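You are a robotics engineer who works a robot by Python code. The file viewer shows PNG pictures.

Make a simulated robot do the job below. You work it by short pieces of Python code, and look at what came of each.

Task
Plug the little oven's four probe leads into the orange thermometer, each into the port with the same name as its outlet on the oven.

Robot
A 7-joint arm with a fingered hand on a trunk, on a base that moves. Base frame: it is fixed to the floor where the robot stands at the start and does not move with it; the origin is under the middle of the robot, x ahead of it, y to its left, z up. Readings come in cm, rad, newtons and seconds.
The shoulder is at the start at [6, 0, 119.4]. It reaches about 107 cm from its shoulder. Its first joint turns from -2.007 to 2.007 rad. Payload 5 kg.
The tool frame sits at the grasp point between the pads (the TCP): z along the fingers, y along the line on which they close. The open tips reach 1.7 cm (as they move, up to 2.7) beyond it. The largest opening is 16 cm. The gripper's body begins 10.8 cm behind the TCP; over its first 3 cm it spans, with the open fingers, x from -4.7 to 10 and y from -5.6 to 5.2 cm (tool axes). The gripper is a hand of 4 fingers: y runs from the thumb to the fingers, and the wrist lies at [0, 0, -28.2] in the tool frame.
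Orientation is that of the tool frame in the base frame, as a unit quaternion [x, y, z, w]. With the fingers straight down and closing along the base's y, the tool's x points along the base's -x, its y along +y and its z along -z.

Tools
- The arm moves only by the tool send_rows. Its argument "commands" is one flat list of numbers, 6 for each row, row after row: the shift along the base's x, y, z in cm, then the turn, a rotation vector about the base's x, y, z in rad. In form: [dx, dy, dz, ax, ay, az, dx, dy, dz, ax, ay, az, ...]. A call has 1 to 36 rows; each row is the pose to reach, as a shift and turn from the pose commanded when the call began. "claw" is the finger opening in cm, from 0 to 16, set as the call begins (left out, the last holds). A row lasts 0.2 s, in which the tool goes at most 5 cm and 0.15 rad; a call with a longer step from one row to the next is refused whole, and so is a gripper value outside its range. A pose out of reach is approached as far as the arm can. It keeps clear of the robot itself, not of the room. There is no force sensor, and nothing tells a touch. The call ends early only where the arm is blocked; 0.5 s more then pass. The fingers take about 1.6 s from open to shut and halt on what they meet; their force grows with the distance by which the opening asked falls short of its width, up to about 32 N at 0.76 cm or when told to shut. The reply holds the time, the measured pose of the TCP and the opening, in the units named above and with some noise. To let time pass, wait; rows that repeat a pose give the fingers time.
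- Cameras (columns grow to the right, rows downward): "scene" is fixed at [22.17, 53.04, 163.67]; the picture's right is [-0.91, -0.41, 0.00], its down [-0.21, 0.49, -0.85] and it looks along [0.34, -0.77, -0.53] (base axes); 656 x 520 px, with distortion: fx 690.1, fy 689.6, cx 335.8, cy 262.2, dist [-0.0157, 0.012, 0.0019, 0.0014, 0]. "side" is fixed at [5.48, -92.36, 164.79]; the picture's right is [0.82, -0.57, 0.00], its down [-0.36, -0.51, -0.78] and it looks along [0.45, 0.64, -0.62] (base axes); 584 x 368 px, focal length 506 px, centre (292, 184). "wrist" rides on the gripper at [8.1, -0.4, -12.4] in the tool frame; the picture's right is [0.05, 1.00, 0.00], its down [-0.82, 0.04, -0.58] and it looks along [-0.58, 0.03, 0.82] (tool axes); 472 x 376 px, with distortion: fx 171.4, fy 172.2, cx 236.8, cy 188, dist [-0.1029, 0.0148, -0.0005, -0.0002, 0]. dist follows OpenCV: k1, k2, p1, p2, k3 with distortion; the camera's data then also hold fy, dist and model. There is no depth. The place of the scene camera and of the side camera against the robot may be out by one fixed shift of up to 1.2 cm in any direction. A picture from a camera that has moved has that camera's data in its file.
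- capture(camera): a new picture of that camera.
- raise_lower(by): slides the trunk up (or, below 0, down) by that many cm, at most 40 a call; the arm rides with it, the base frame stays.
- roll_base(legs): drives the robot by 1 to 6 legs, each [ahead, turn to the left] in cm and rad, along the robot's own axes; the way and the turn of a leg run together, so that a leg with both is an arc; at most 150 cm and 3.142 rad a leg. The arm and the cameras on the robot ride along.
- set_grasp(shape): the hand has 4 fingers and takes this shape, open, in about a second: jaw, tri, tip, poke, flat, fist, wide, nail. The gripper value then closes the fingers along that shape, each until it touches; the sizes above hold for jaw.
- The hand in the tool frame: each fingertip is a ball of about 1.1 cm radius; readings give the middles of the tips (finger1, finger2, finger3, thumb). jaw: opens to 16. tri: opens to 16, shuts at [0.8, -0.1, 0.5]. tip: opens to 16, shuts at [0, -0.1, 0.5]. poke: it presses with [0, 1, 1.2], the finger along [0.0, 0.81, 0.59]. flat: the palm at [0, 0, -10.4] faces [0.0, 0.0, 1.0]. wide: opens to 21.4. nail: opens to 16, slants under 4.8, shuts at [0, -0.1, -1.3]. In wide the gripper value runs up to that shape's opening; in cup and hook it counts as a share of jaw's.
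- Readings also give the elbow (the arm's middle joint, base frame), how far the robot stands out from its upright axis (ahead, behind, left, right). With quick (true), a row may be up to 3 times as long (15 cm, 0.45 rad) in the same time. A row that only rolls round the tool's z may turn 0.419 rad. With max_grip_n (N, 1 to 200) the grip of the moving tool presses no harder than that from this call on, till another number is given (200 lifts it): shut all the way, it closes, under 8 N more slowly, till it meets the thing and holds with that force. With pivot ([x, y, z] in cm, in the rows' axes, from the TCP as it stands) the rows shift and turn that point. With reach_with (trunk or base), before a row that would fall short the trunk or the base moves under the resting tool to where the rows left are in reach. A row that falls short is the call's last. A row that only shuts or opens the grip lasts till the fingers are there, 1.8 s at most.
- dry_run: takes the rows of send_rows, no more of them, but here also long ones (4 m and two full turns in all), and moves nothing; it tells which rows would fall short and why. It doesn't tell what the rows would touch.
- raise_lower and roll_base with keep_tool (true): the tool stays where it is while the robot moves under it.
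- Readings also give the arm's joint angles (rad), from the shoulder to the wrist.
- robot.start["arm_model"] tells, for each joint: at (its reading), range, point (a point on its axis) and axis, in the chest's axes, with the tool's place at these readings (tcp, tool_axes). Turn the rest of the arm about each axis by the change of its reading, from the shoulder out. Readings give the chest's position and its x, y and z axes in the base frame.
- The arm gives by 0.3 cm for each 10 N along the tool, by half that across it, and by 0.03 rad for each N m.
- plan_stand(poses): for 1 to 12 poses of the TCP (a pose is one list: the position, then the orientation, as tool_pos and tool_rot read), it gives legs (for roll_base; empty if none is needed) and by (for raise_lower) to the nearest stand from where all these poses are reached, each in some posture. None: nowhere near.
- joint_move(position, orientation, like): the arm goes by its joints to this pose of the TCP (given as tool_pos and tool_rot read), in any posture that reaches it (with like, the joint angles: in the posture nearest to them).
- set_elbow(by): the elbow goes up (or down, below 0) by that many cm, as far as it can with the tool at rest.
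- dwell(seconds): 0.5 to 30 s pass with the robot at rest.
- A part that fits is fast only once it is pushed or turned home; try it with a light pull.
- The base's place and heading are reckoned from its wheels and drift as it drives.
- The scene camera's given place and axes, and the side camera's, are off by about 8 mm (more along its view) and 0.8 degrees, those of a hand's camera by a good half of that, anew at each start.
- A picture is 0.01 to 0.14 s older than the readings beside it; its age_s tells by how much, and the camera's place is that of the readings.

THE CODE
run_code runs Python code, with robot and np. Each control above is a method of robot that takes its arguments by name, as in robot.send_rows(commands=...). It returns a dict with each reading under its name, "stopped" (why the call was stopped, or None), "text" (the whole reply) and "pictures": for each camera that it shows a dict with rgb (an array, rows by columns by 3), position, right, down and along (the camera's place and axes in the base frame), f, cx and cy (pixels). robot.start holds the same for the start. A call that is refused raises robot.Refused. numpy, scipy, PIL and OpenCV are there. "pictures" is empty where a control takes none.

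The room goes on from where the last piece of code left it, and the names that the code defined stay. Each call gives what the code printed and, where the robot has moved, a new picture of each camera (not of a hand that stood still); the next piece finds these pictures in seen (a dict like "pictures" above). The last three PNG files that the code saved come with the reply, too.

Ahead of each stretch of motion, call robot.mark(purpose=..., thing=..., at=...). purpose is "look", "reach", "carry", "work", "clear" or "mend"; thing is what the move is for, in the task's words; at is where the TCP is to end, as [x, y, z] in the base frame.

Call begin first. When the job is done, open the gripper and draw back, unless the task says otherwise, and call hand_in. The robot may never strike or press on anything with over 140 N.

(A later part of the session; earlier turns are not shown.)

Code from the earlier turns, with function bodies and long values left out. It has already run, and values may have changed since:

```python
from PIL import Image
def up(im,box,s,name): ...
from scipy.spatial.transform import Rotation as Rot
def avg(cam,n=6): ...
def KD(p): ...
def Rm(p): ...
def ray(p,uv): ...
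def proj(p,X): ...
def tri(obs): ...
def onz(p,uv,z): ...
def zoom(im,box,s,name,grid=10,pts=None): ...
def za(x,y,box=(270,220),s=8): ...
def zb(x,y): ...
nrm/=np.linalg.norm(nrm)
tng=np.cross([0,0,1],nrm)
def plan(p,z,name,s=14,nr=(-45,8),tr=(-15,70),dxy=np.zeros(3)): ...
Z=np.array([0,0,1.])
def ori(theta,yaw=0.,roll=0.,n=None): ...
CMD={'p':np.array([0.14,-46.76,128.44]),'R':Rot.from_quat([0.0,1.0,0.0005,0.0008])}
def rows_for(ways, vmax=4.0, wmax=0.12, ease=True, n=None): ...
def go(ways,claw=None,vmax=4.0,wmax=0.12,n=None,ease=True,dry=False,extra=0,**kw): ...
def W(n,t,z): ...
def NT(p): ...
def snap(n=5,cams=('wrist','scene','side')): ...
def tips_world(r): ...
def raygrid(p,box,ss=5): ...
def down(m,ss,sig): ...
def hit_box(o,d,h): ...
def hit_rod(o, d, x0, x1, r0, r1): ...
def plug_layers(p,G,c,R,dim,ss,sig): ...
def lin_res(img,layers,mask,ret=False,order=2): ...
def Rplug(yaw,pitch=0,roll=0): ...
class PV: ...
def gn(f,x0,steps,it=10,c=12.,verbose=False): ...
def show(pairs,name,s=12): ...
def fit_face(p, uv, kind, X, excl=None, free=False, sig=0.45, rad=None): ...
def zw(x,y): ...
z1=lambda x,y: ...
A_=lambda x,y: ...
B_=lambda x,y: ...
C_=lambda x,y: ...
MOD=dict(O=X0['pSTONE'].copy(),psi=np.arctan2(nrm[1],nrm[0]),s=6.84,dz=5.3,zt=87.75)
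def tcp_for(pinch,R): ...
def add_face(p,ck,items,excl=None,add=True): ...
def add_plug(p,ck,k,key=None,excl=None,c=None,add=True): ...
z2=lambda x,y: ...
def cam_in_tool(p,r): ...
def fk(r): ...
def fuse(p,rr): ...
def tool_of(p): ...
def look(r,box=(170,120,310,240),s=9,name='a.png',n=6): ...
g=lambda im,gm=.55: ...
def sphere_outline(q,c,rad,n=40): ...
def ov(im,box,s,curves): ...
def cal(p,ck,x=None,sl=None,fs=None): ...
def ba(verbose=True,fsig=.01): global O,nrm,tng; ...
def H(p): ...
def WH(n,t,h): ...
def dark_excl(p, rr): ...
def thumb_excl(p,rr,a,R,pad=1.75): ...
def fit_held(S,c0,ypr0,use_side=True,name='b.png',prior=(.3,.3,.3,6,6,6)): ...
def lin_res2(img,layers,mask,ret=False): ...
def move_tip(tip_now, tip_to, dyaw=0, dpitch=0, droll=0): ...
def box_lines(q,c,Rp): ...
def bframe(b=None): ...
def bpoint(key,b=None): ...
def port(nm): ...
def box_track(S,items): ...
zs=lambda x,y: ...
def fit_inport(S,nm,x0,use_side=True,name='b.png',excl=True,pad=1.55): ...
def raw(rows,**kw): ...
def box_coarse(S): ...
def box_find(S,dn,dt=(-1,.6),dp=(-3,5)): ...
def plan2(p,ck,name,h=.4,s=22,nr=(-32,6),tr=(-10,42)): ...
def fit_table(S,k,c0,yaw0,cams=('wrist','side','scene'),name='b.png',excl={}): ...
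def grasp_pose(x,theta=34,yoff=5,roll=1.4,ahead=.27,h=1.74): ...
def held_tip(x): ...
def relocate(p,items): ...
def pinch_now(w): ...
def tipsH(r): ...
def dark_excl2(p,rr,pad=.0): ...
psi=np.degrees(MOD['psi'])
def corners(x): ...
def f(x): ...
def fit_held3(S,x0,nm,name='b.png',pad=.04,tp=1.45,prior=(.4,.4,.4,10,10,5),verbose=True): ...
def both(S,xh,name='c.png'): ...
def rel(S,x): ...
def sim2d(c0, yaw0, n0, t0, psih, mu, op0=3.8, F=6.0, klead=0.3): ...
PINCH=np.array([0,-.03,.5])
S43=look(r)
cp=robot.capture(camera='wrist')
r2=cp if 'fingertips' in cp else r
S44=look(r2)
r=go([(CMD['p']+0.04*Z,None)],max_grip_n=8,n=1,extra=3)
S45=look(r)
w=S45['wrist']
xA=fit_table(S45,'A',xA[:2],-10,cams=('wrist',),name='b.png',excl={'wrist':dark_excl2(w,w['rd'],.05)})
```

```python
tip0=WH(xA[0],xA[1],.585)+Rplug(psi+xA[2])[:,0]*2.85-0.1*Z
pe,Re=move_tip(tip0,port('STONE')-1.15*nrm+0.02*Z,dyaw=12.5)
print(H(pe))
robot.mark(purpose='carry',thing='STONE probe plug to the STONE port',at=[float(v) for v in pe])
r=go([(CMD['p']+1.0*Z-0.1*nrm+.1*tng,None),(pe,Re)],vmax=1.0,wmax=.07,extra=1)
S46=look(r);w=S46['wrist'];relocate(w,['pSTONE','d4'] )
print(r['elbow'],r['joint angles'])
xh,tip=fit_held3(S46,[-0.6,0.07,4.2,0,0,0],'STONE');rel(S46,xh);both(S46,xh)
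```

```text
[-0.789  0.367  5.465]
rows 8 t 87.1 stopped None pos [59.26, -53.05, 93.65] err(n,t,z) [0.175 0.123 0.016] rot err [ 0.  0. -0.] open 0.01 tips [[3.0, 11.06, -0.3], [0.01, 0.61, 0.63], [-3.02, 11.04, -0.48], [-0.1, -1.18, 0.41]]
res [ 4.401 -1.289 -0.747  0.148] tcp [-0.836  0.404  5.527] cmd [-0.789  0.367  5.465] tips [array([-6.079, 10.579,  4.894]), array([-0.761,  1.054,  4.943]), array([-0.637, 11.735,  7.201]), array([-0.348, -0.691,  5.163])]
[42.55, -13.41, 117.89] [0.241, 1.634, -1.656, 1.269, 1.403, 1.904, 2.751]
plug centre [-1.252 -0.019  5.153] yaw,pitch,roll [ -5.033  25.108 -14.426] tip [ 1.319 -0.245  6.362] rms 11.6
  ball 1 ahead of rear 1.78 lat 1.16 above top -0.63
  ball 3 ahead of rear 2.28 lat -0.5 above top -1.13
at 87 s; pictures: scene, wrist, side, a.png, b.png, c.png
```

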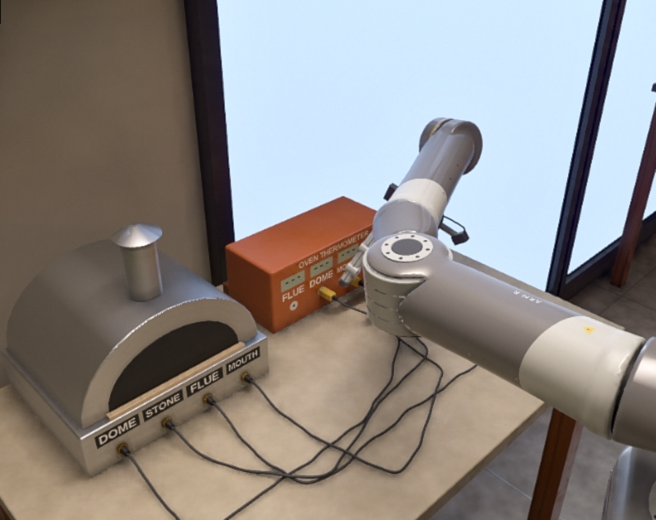

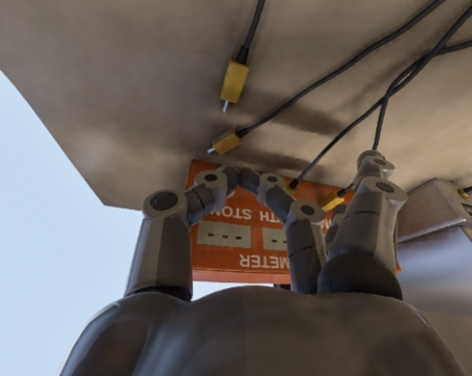

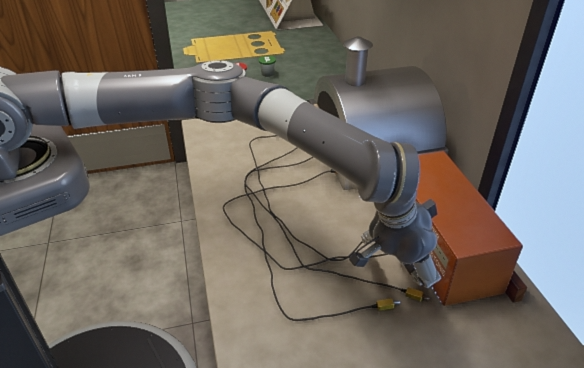

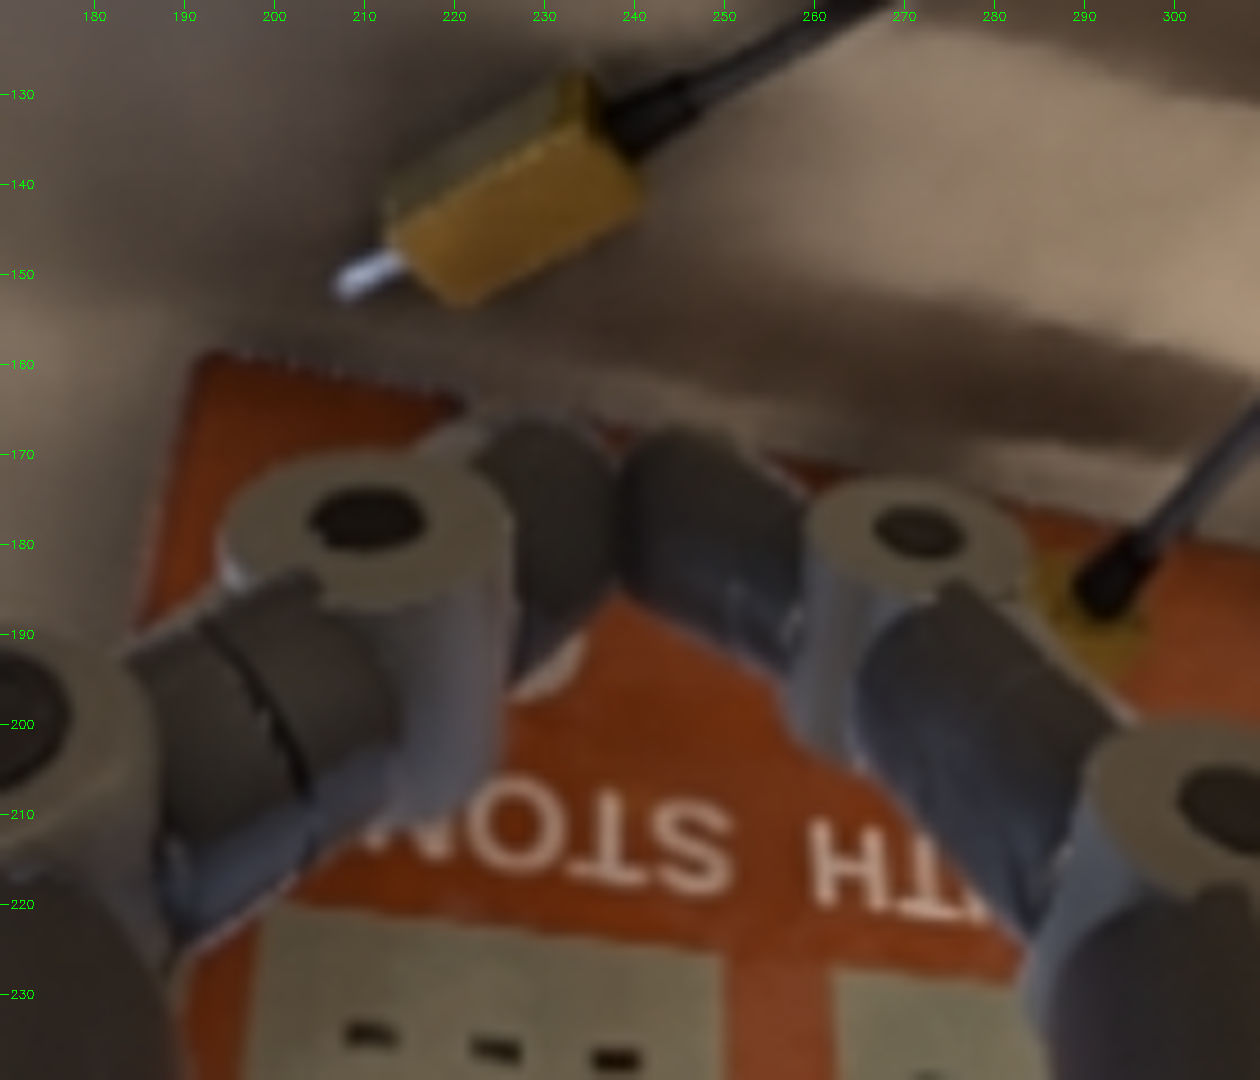

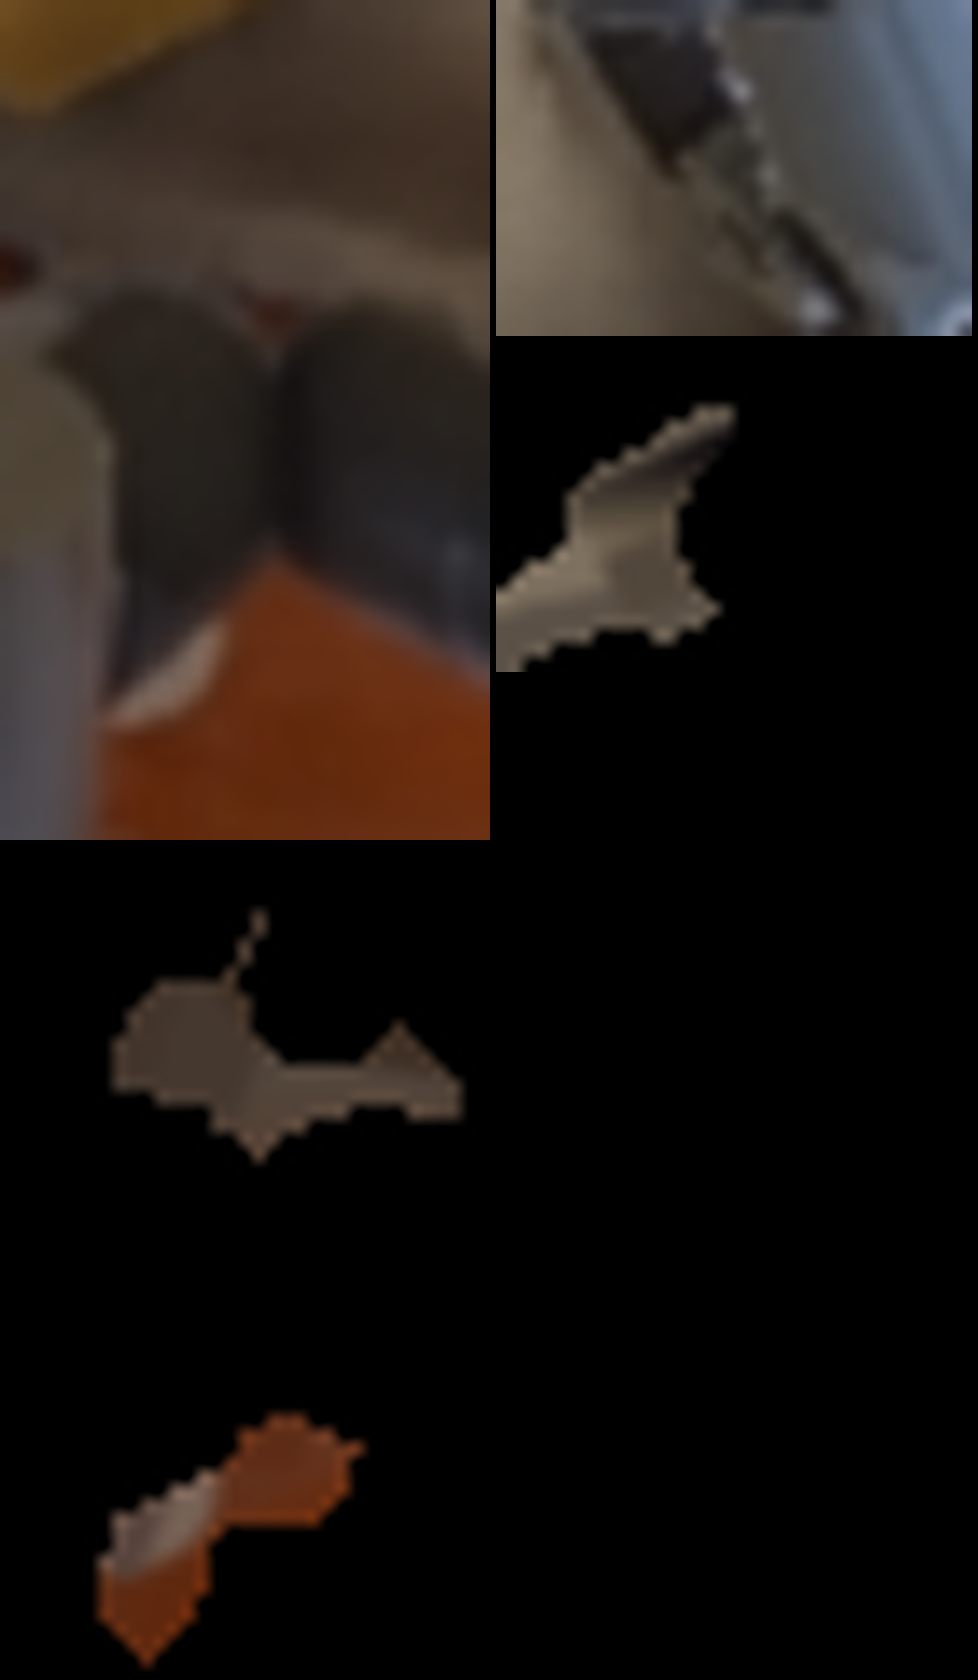

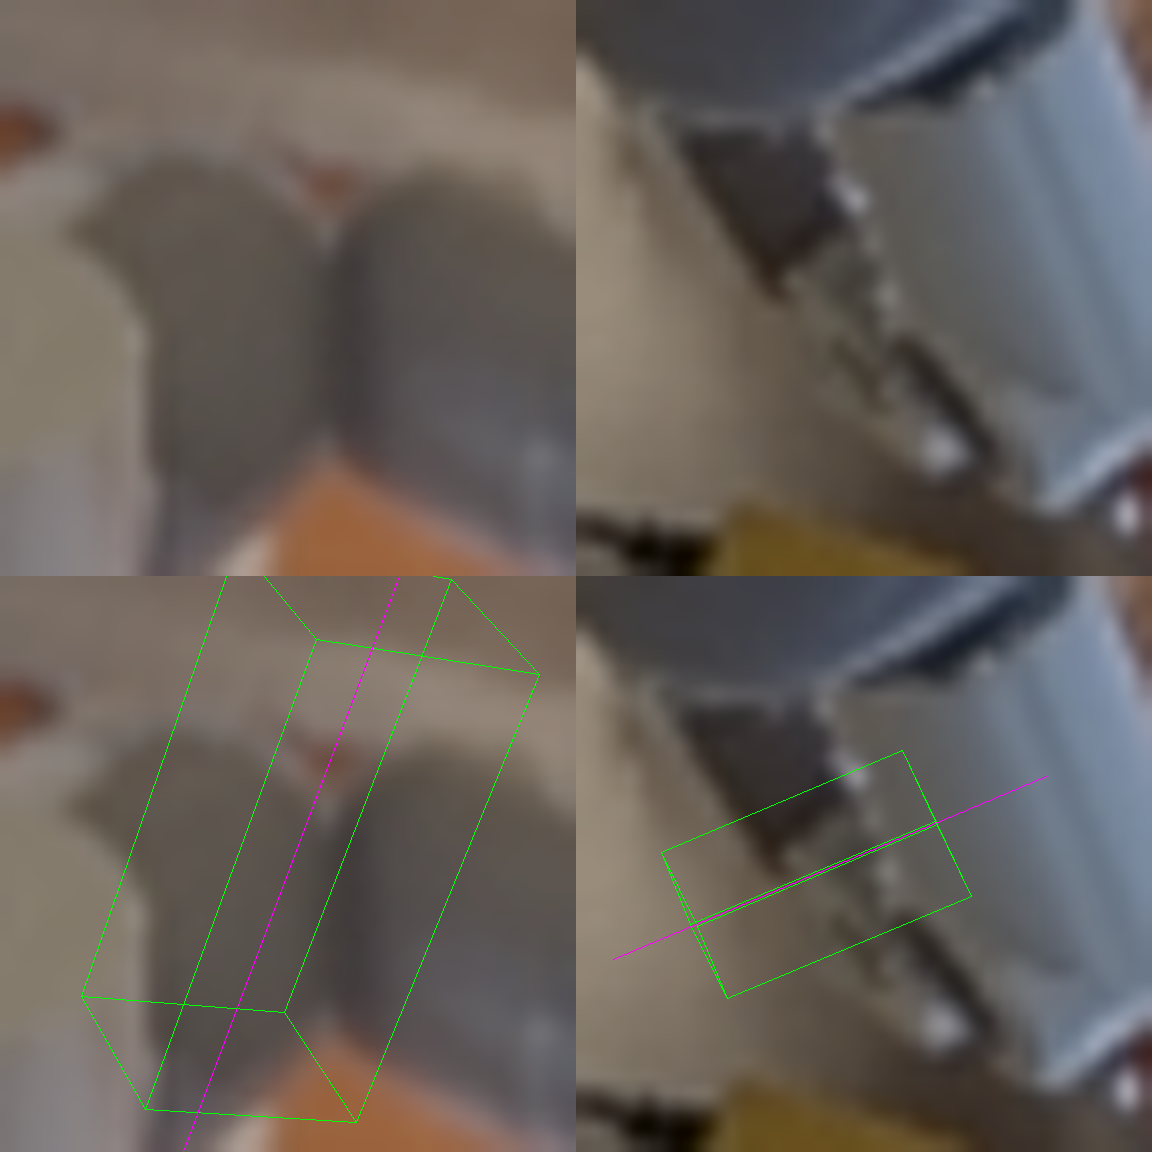

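```python
w['slack']=np.zeros(6);relocate(w,['d4'])
xA=fit_table(S46,'A',(-0.8,-0.5),-35,cams=('wrist','side'),name='b.png',excl={'wrist':dark_excl(w,w['rd'])})
plan2(S46['wrist'],'wrist','d.png',h=0.3,nr=(-16,6),tr=(-10,24),s=32)
plan2(S46['side'],'side','c.png',h=0.3,nr=(-35,8),tr=(-10,45))
def dry(p,R):
    row=np.r_[p-CMD['p'],(R*CMD['R'].inv()).as_rotvec()]
    return robot.dry_run(commands=[float(v) for v in row])
for th,yw in[(21,-3),(21,-8),(21,-15),(15,-3),(15,-8),(30,-10),(30,-20),(0,0)]:
    d_=dry(WH(-7,0,1.8),ori(th,yw,0));print(th,yw,d_['text'][:400].replace('\n',' | '))
```

```text
res [-0.028 -0.016] tcp [-0.675  0.363  5.497] cmd [-0.789  0.367  5.465] tips [array([-5.917, 10.538,  4.86 ]), array([-0.599,  1.013,  4.913]), array([-0.476, 11.694,  7.168]), array([-0.186, -0.732,  5.133])]
A ('wrist', 'side') [ -0.684  -1.054 -38.936] 8.1 rear [-1.851 -0.111  0.585]
21 -3 every row is in reach | fingertips at the last pose, as now bent (base frame): [[54.9, -40.1, 89.2], [53.6, -50.8, 89.4], [60.0, -42.2, 91.4], [52.8, -52.5, 89.6]]
21 -8 every row is in reach | fingertips at the last pose, as now bent (base frame): [[55.9, -40.3, 89.2], [53.6, -50.8, 89.4], [60.8, -42.9, 91.4], [52.7, -52.4, 89.6]]
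21 -15 would fall short: row 1 (row 1: joint 7 at its end (1 is at the shoulder); short by 2.0 cm and 0.14 rad; another posture of the arm reaches the last pose; with reach_with the robot looks for a place from which the rows are in reach) | fingertips at the last pose, as now bent (base frame): [[57.2, -40.7, 89.2], [53.7, -50.9, 89.4], [61.8, -43.9, 91.4], [52.5, -52.4, 89.6]]
15 -3 every row is in reach | fingertips at the last pose, as now bent (base frame): [[54.8, -40.1, 89.5], [53.5, -50.7, 89.4], [60.2, -42.3, 91.1], [52.7, -52.5, 89.6]]
15 -8 every row is in reach | fingertips at the last pose, as now bent (base frame): [[55.8, -40.3, 89.5], [53.6, -50.8, 89.4], [60.9, -42.9, 91.1], [52.6, -52.4, 89.6]]
30 -10 every row is in reach | fingertips at the last pose, as now bent (base frame): [[56.4, -40.5, 88.7], [53.7, -50.9, 89.5], [60.9, -43.0, 91.8], [52.7, -52.5, 89.6]]
30 -20 would fall short: row 1 (row 1: joint 7 at its end (1 is at the shoulder); short by 2.5 cm and 0.192 rad; another posture of the arm reaches the last pose; with reach_with the robot looks for a place from which the rows are in reach) | fingertips at the last pose, as now bent (base frame): [[58.2, -41.2, 88.7], [53.8, -51.0, 89.5], [62.2, -44.5, 91.8], [52.5, -52.4, 89.6]]
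0 0 every row is in reach | fingertips at the last pose, as now bent (base frame): [[54.2, -40.0, 90.3], [53.4, -50.7, 89.4], [59.9, -42.0, 90.4], [52.7, -52.4, 89.6]]
at 87 s; pictures: scene, wrist, side, b.png, d.png, c.png
```

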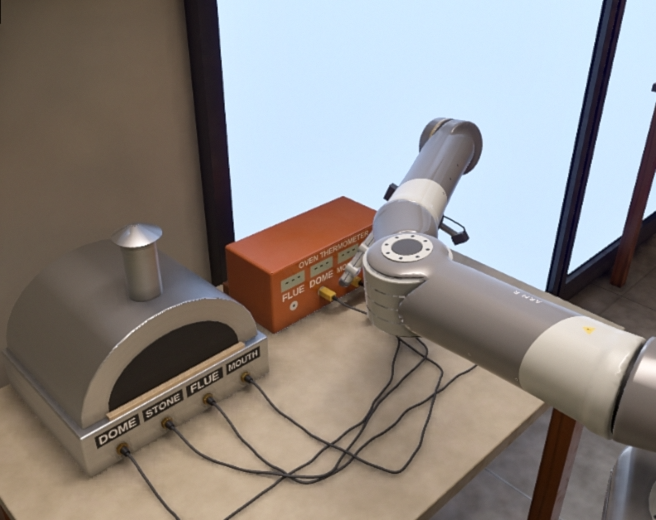

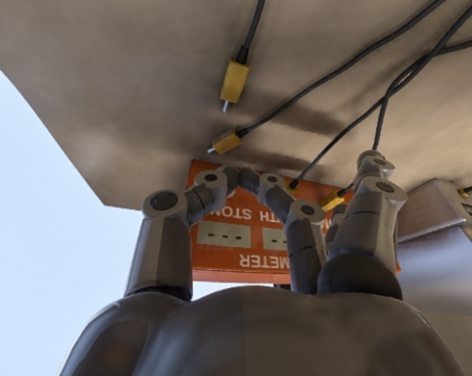

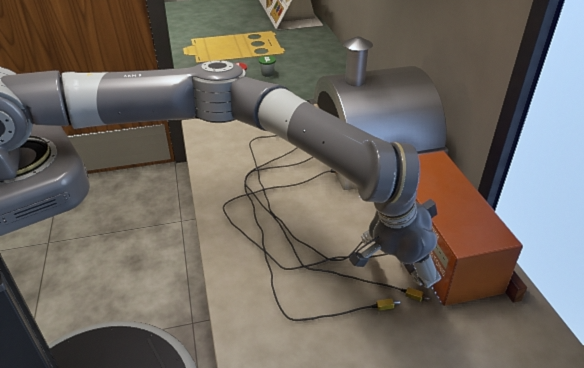

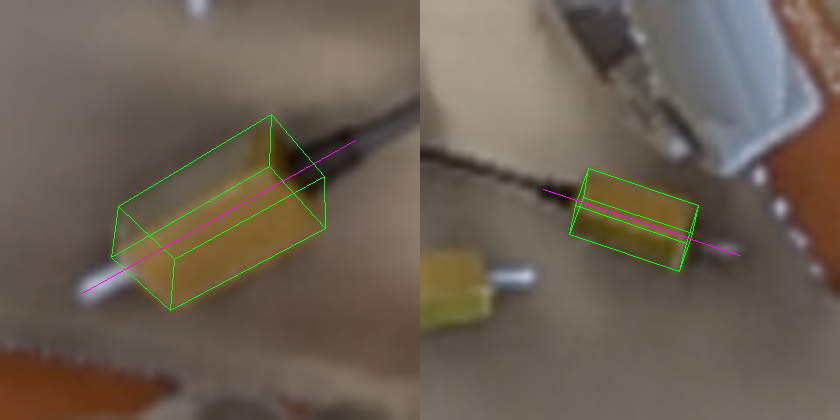

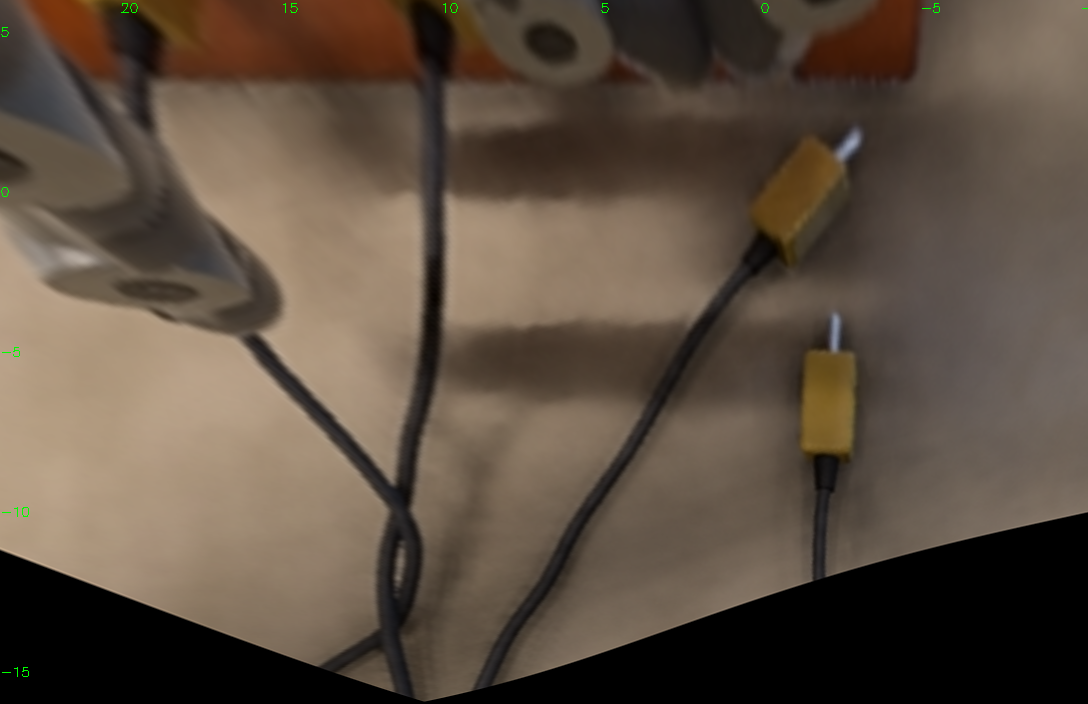

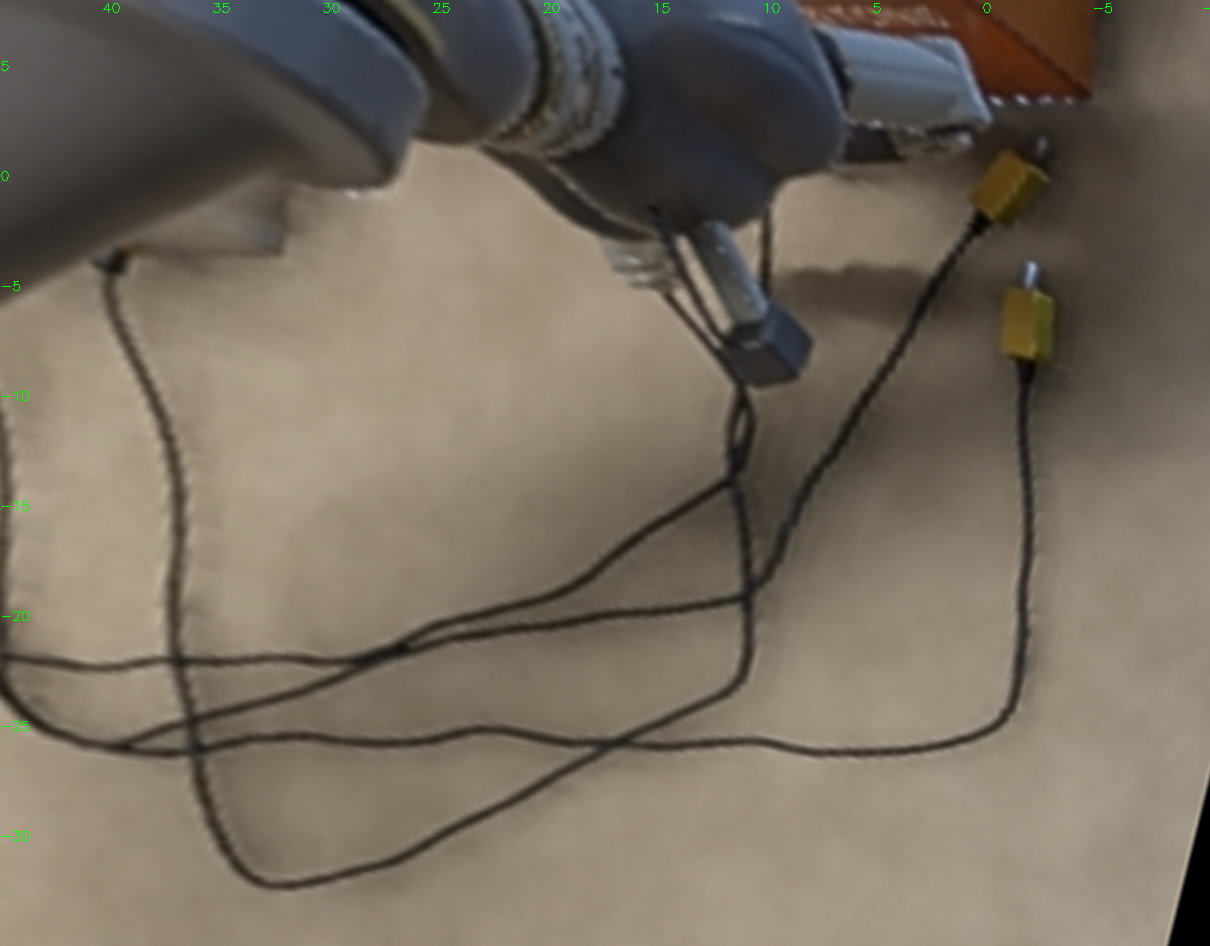

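```python
RA=ori(19,5,0.2)
pa=tcp_for(WH(xA[0]-0.3,xA[1]+0.15,1.3),RA);pa[2]=MOD['zt']+1.86
print(H(pa))
for f_ in [(3,12.4,-1.4),(-3,12.4,-1.4),(3,11,-.35),(-3,11,-.35),(0,2.95,.6),(0,-3.2,.4)]: print(H(pa+RA.apply(f_)))
robot.mark(purpose='mend',thing='STONE probe plug, left on the table',at=[float(v) for v in pa])
r=go([(pa+2.0*Z,RA),(pa,RA)],claw=3.9,vmax=1.2,wmax=.08,extra=1,max_grip_n=6)
S47=look(r);w=S47['wrist'];relocate(w,['pSTONE','d1'])
xA=fit_table(S47,'A',xA[:2],xA[2],cams=('wrist',),name='b.png',excl={'wrist':dark_excl(w,w['rd'])})
a,R=tool_of(w);print('pinch',H(a+R@np.array([0,-.03,.5])));print(r['elbow'],r['joint angles'])
```

```text
[-1.149 -0.89   1.86 ]
[-5.509 11.175  2.25 ]
[ 0.143 11.663  4.204]
[-5.047  9.814  1.253]
[ 0.605 10.301  3.206]
[-1.211  2.068  1.303]
[-0.74  -4.065  1.471]
rows 7 t 88.9 stopped None pos [58.27, -54.27, 90.09] err(n,t,z) [ 0.041 -0.112  0.061] rot err [-0.    -0.001 -0.001] open 3.85 tips [[3.01, 12.41, -1.54], [-0.01, 3.0, 0.56], [-3.02, 12.41, -1.41], [-0.03, -3.22, 0.29]]
res [ 0.009  0.03  -0.041 -0.012] tcp [-0.952 -1.     1.8  ] cmd [-1.149 -0.89   1.86 ] tips [array([-5.347, 11.077,  2.323]), array([-1.017,  2.007,  1.286]), array([ 0.375, 11.559,  4.169]), array([-0.555, -4.197,  1.523])]
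A ('wrist',) [ -0.626  -1.028 -38.647] 6.7 rear [-1.798 -0.091  0.585]
pinch [-0.787 -1.014  1.327]
[42.56, -12.84, 115.25] [0.241, 1.7, -1.667, 1.262, 1.463, 1.826, 2.92]
at 89 s; pictures: scene, wrist, side, a.png, b.png
```

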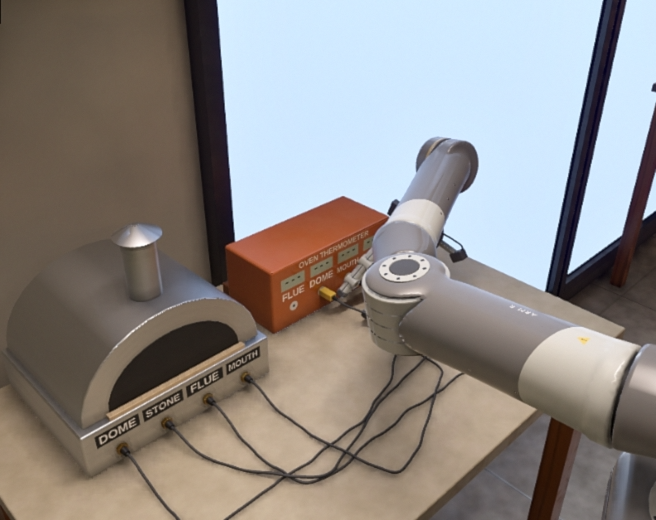

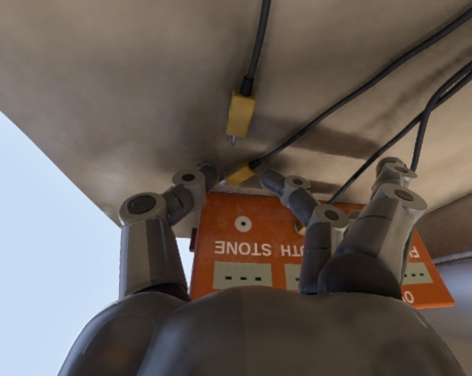

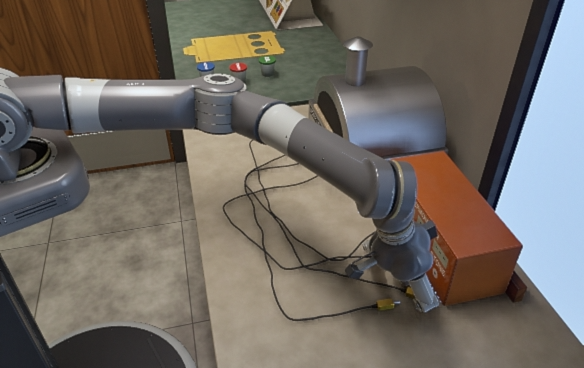

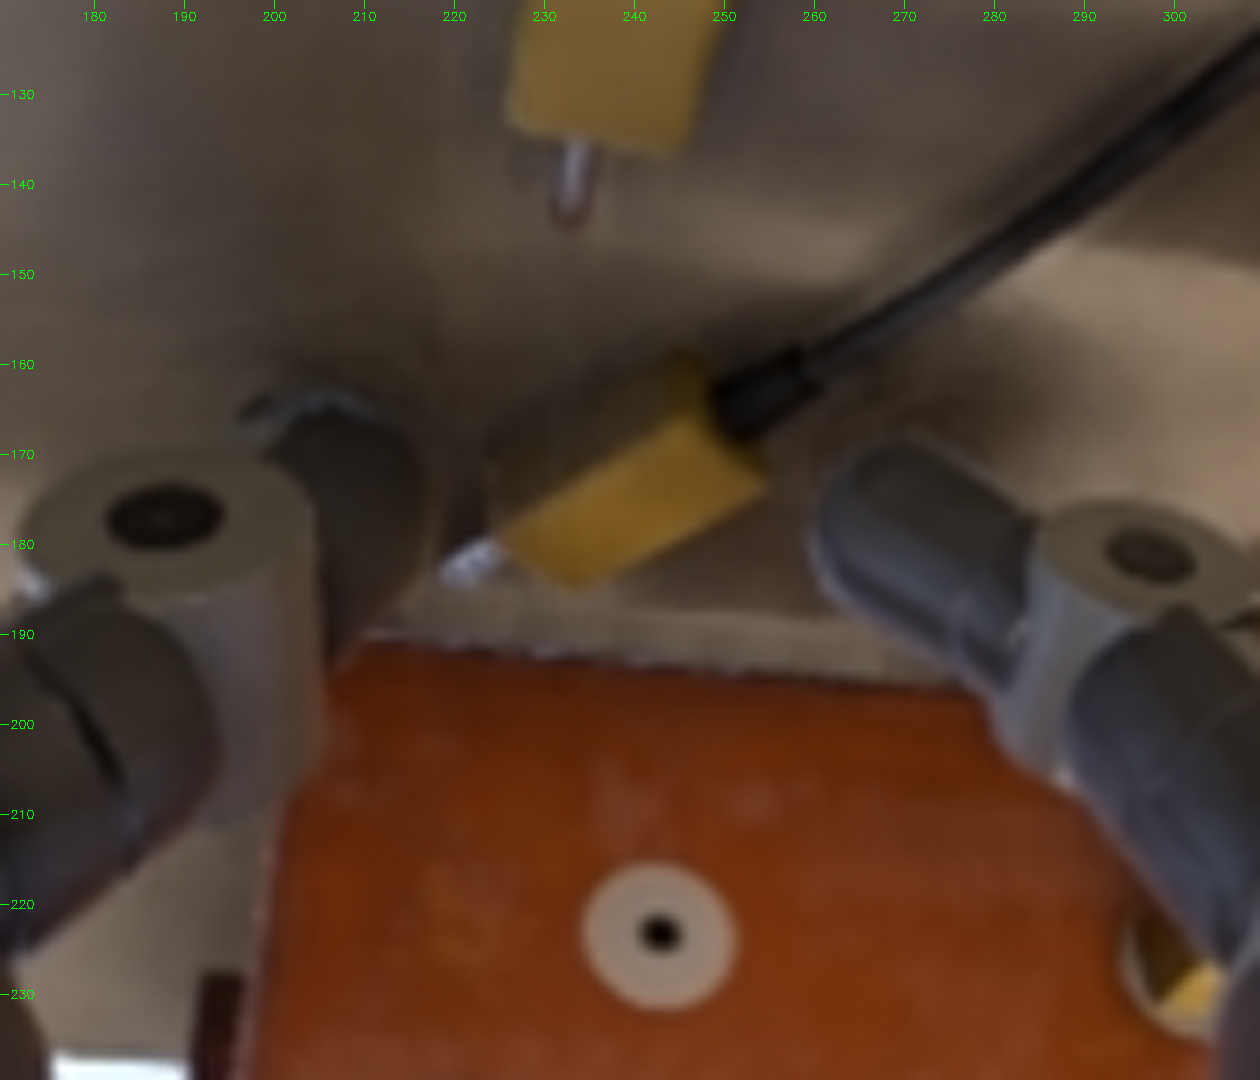

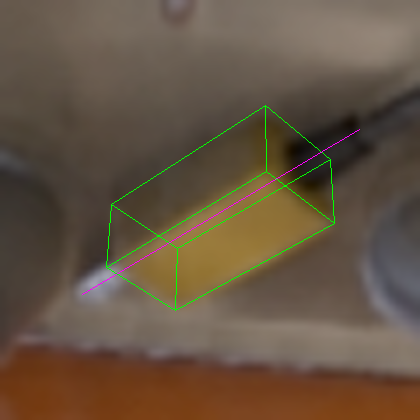

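```python
p1=CMD['p']-0.1*nrm+0.1*tng+0.04*Z;R0=CMD['R']
pin=p1+R0.apply(PINCH)
rows=[np.r_[(p1-CMD['p'])*k,0,0,0] for k in (.5,1,1,1,1,1)]
for k in (.3,.7,1,1):
    dR=Rot.from_rotvec(np.radians(10*k)*Z);rows.append(np.r_[pin+dR.apply(p1-pin)-CMD['p']+k*(-0.3*nrm+0.3*tng),dR.as_rotvec()])
r=raw(rows,claw=0,max_grip_n=6)
S48=look(r);w=S48['wrist'];relocate(w,['pSTONE','d4'])
xA=fit_table(S48,'A',[-.9,-.7],0,cams=('wrist',),name='b.png',excl={'wrist':dark_excl2(w,w['rd'],.05)})
rel(S48,[xA[0],xA[1],.585,xA[2],0,0])
def hand_yaw(w):
    a,R=tool_of(w);return np.degrees(np.arctan2(-R[:,1]@nrm,R[:,1]@tng))
print('hand yaw',hand_yaw(w))
```

```text
t 92.0 None err [ 0.135 -0.128  0.141] open 1.29 [[2.96, 10.11, 0.06], [0.03, 1.44, 0.61], [-2.94, 10.14, 0.14], [-0.12, -1.8, 0.44]]
res [-0.01  -0.111 -0.005  0.099] tcp [-1.531 -0.702  1.981] cmd [-1.548 -0.518  1.9  ] tips [array([-6.834,  8.342,  0.95 ]), array([-1.74 ,  0.732,  1.393]), array([-1.427,  9.825,  2.791]), array([-0.817, -2.375,  1.606])]
A ('wrist',) [-1.023 -0.752  0.636] 5.5 rear [-2.523 -0.769  0.585]
  ball 1 ahead of rear 0.82 lat 1.5 above top 0.24
  ball 3 ahead of rear 1.57 lat -1.65 above top 0.42
hand yaw 15.004857548193232
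at 92 s; pictures: scene, wrist, side, a.png, b.png
```

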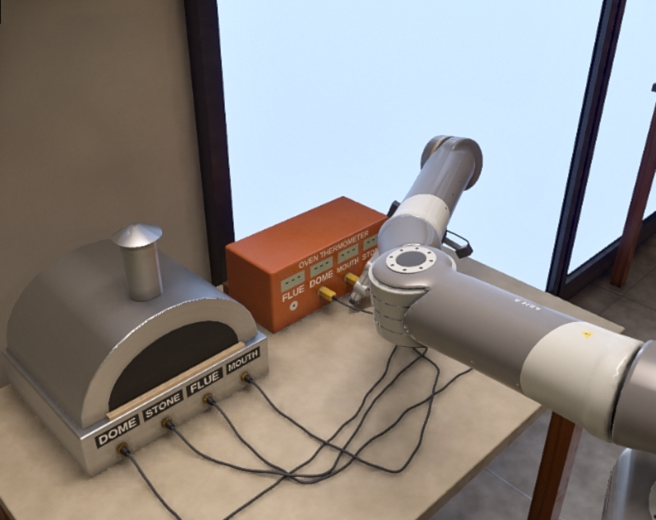

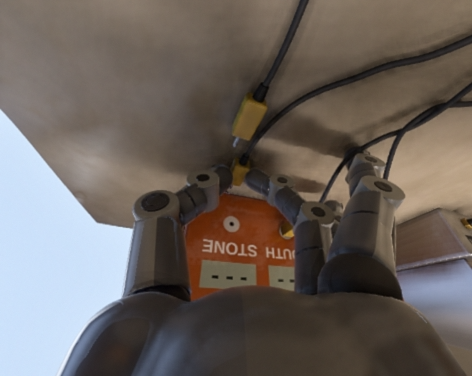

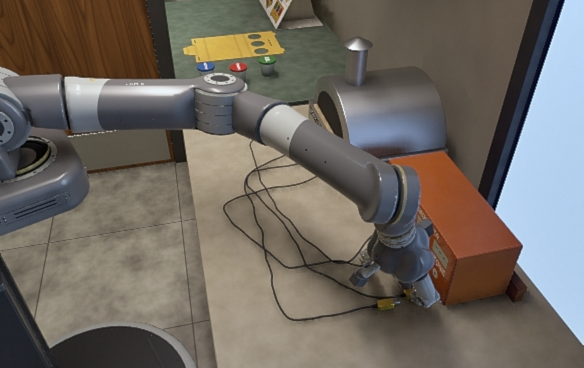

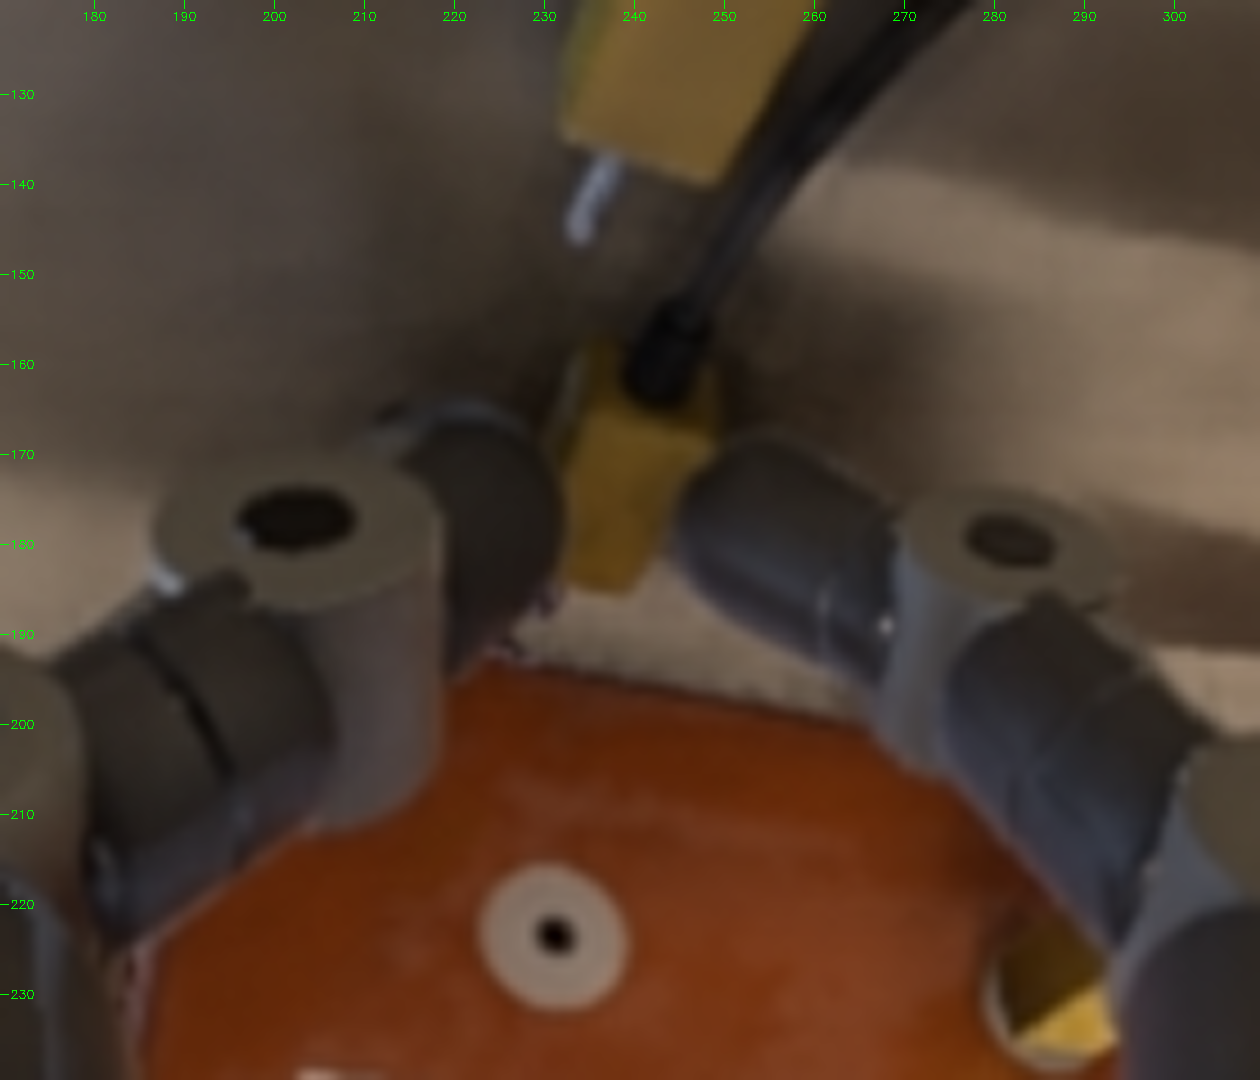

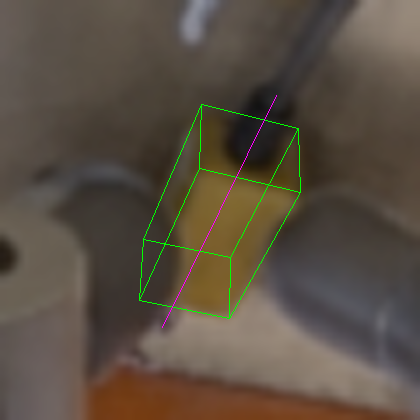

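```python
p0=CMD['p'].copy();R0=CMD['R'];pin=p0+R0.apply(PINCH)
rows=[]
for k,dz in((.08,-.22),(.3,-.34),(.6,-.36),(.88,-.34),(1,-.3),(1,-.2)):
    dR=Rot.from_rotvec(np.radians(-16*k)*Z)*Rot.from_rotvec(np.radians(1.3*min(1,k*4))*nrm)
    rows.append(np.r_[pin+dR.apply(p0-pin)-p0+dz*Z,dR.as_rotvec()])
r=raw(rows)
S49=look(r);w=S49['wrist'];relocate(w,['pSTONE','d1'])
xA=fit_table(S49,'A',xA[:2],-2,cams=('wrist',),name='b.png',excl={'wrist':dark_excl2(w,w['rd'],.05)})
rel(S49,[xA[0],xA[1],.585,xA[2],0,0]);print('hand yaw',hand_yaw(w),r['elbow'],r['joint angles'])
```

```text
t 93.8 None err [-0.088  0.061  0.091] open 1.32 [[2.97, 9.61, 0.38], [-0.05, 1.52, 0.46], [-3.02, 9.84, 0.27], [-0.12, -1.8, 0.44]]
res [-0.044  0.123  0.015 -0.168] tcp [-1.603 -0.357  1.827] cmd [-1.549 -0.483  1.7  ] tips [array([-4.157,  9.32 ,  0.75 ]), array([-1.384,  1.172,  1.453]), array([1.456, 9.421, 2.853]), array([-1.366, -2.149,  1.402])]
A ('wrist',) [-1.236 -0.501 -9.873] 6.1 rear [-2.714 -0.244  0.585]
  ball 1 ahead of rear 1.07 lat 1.63 above top 0.13
  ball 3 ahead of rear 1.54 lat -1.66 above top 0.21
hand yaw -0.7129152144668768 [41.4, -12.56, 109.98] [0.237, 1.864, -1.871, 1.312, 1.59, 1.998, 3.004]
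at 94 s; pictures: scene, wrist, side, a.png, b.png
```

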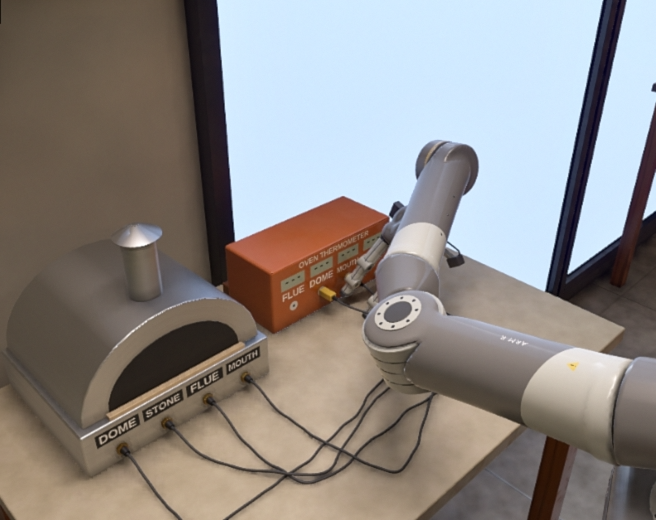

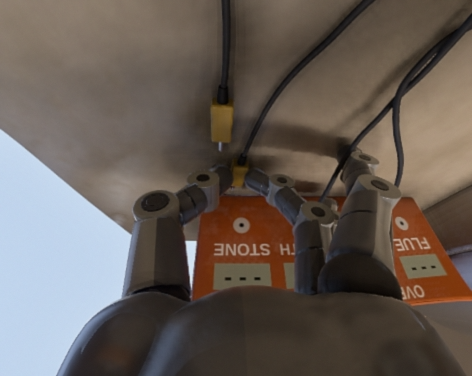

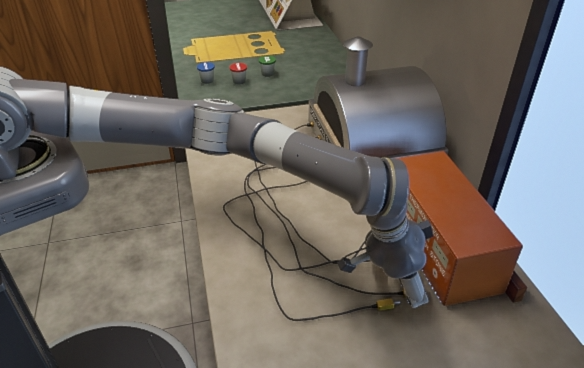

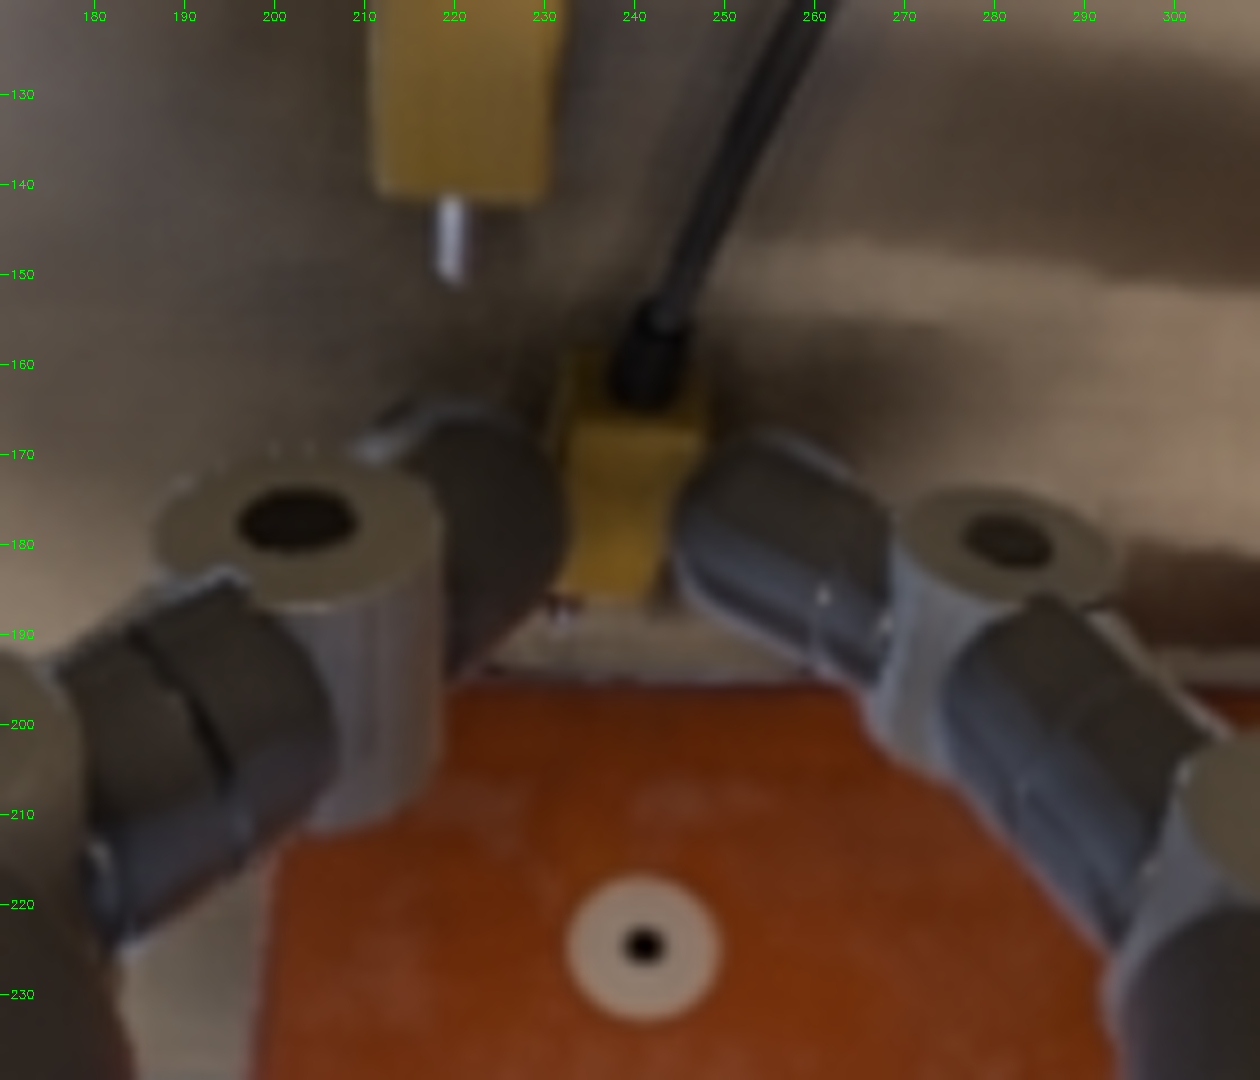

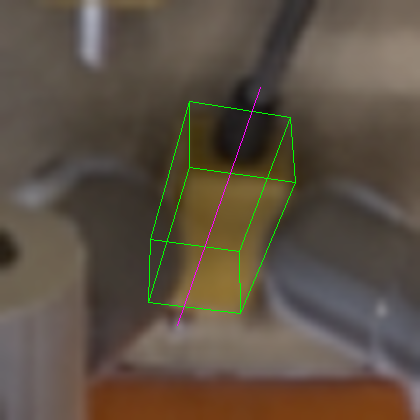

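```python
robot.mark(purpose='carry',thing='STONE probe plug to the STONE port',at=[float(v) for v in WH(-0.6,0.2,5.4)])
r=go([(CMD['p']+0.8*Z,None)],n=3,extra=1)
S50=look(r);w=S50['wrist'];relocate(w,['pSTONE','d1'])
def intool(S1_,S2_,name='c.png',box=(218,146,262,194)):
    A=g(S1_['wrist']['rgb'],.5);B=g(S2_['wrist']['rgb'],.5)
    Image.fromarray(np.hstack([ov(A,box,14,[]),ov(B,box,14,[])])).save(name)
intool(S49,S50)
xh,tip=fit_held3(S50,[xA[0],xA[1],1.3,xA[2],0,0],'STONE');rel(S50,xh);print('hand yaw',hand_yaw(w))
```

```text
rows 4 t 94.7 stopped None pos [58.04, -53.68, 90.74] err(n,t,z) [ 0.018 -0.049  0.071] rot err [0.    0.001 0.004] open 1.32 tips [[2.97, 9.61, 0.38], [-0.05, 1.52, 0.46], [-3.05, 9.79, 0.45], [-0.12, -1.8, 0.44]]
res [-0.055  0.065  0.023 -0.107] tcp [-1.453 -0.642  2.456] cmd [-1.549 -0.483  2.5  ] tips [array([-3.994,  9.034,  1.347]), array([-1.232,  0.885,  2.075]), array([1.714, 9.087, 3.27 ]), array([-1.22 , -2.436,  2.037])]
plug centre [-1.11  -0.662  1.359] yaw,pitch,roll [-4.369  2.796 -3.056] tip [ 1.728 -0.879  1.498] rms 10.2
  ball 1 ahead of rear 1.29 lat 1.5 above top 0.07
  ball 3 ahead of rear 1.44 lat -1.82 above top -0.02
hand yaw -0.8147031663871063
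at 95 s; pictures: scene, wrist, side, a.png, c.png, b.png
```

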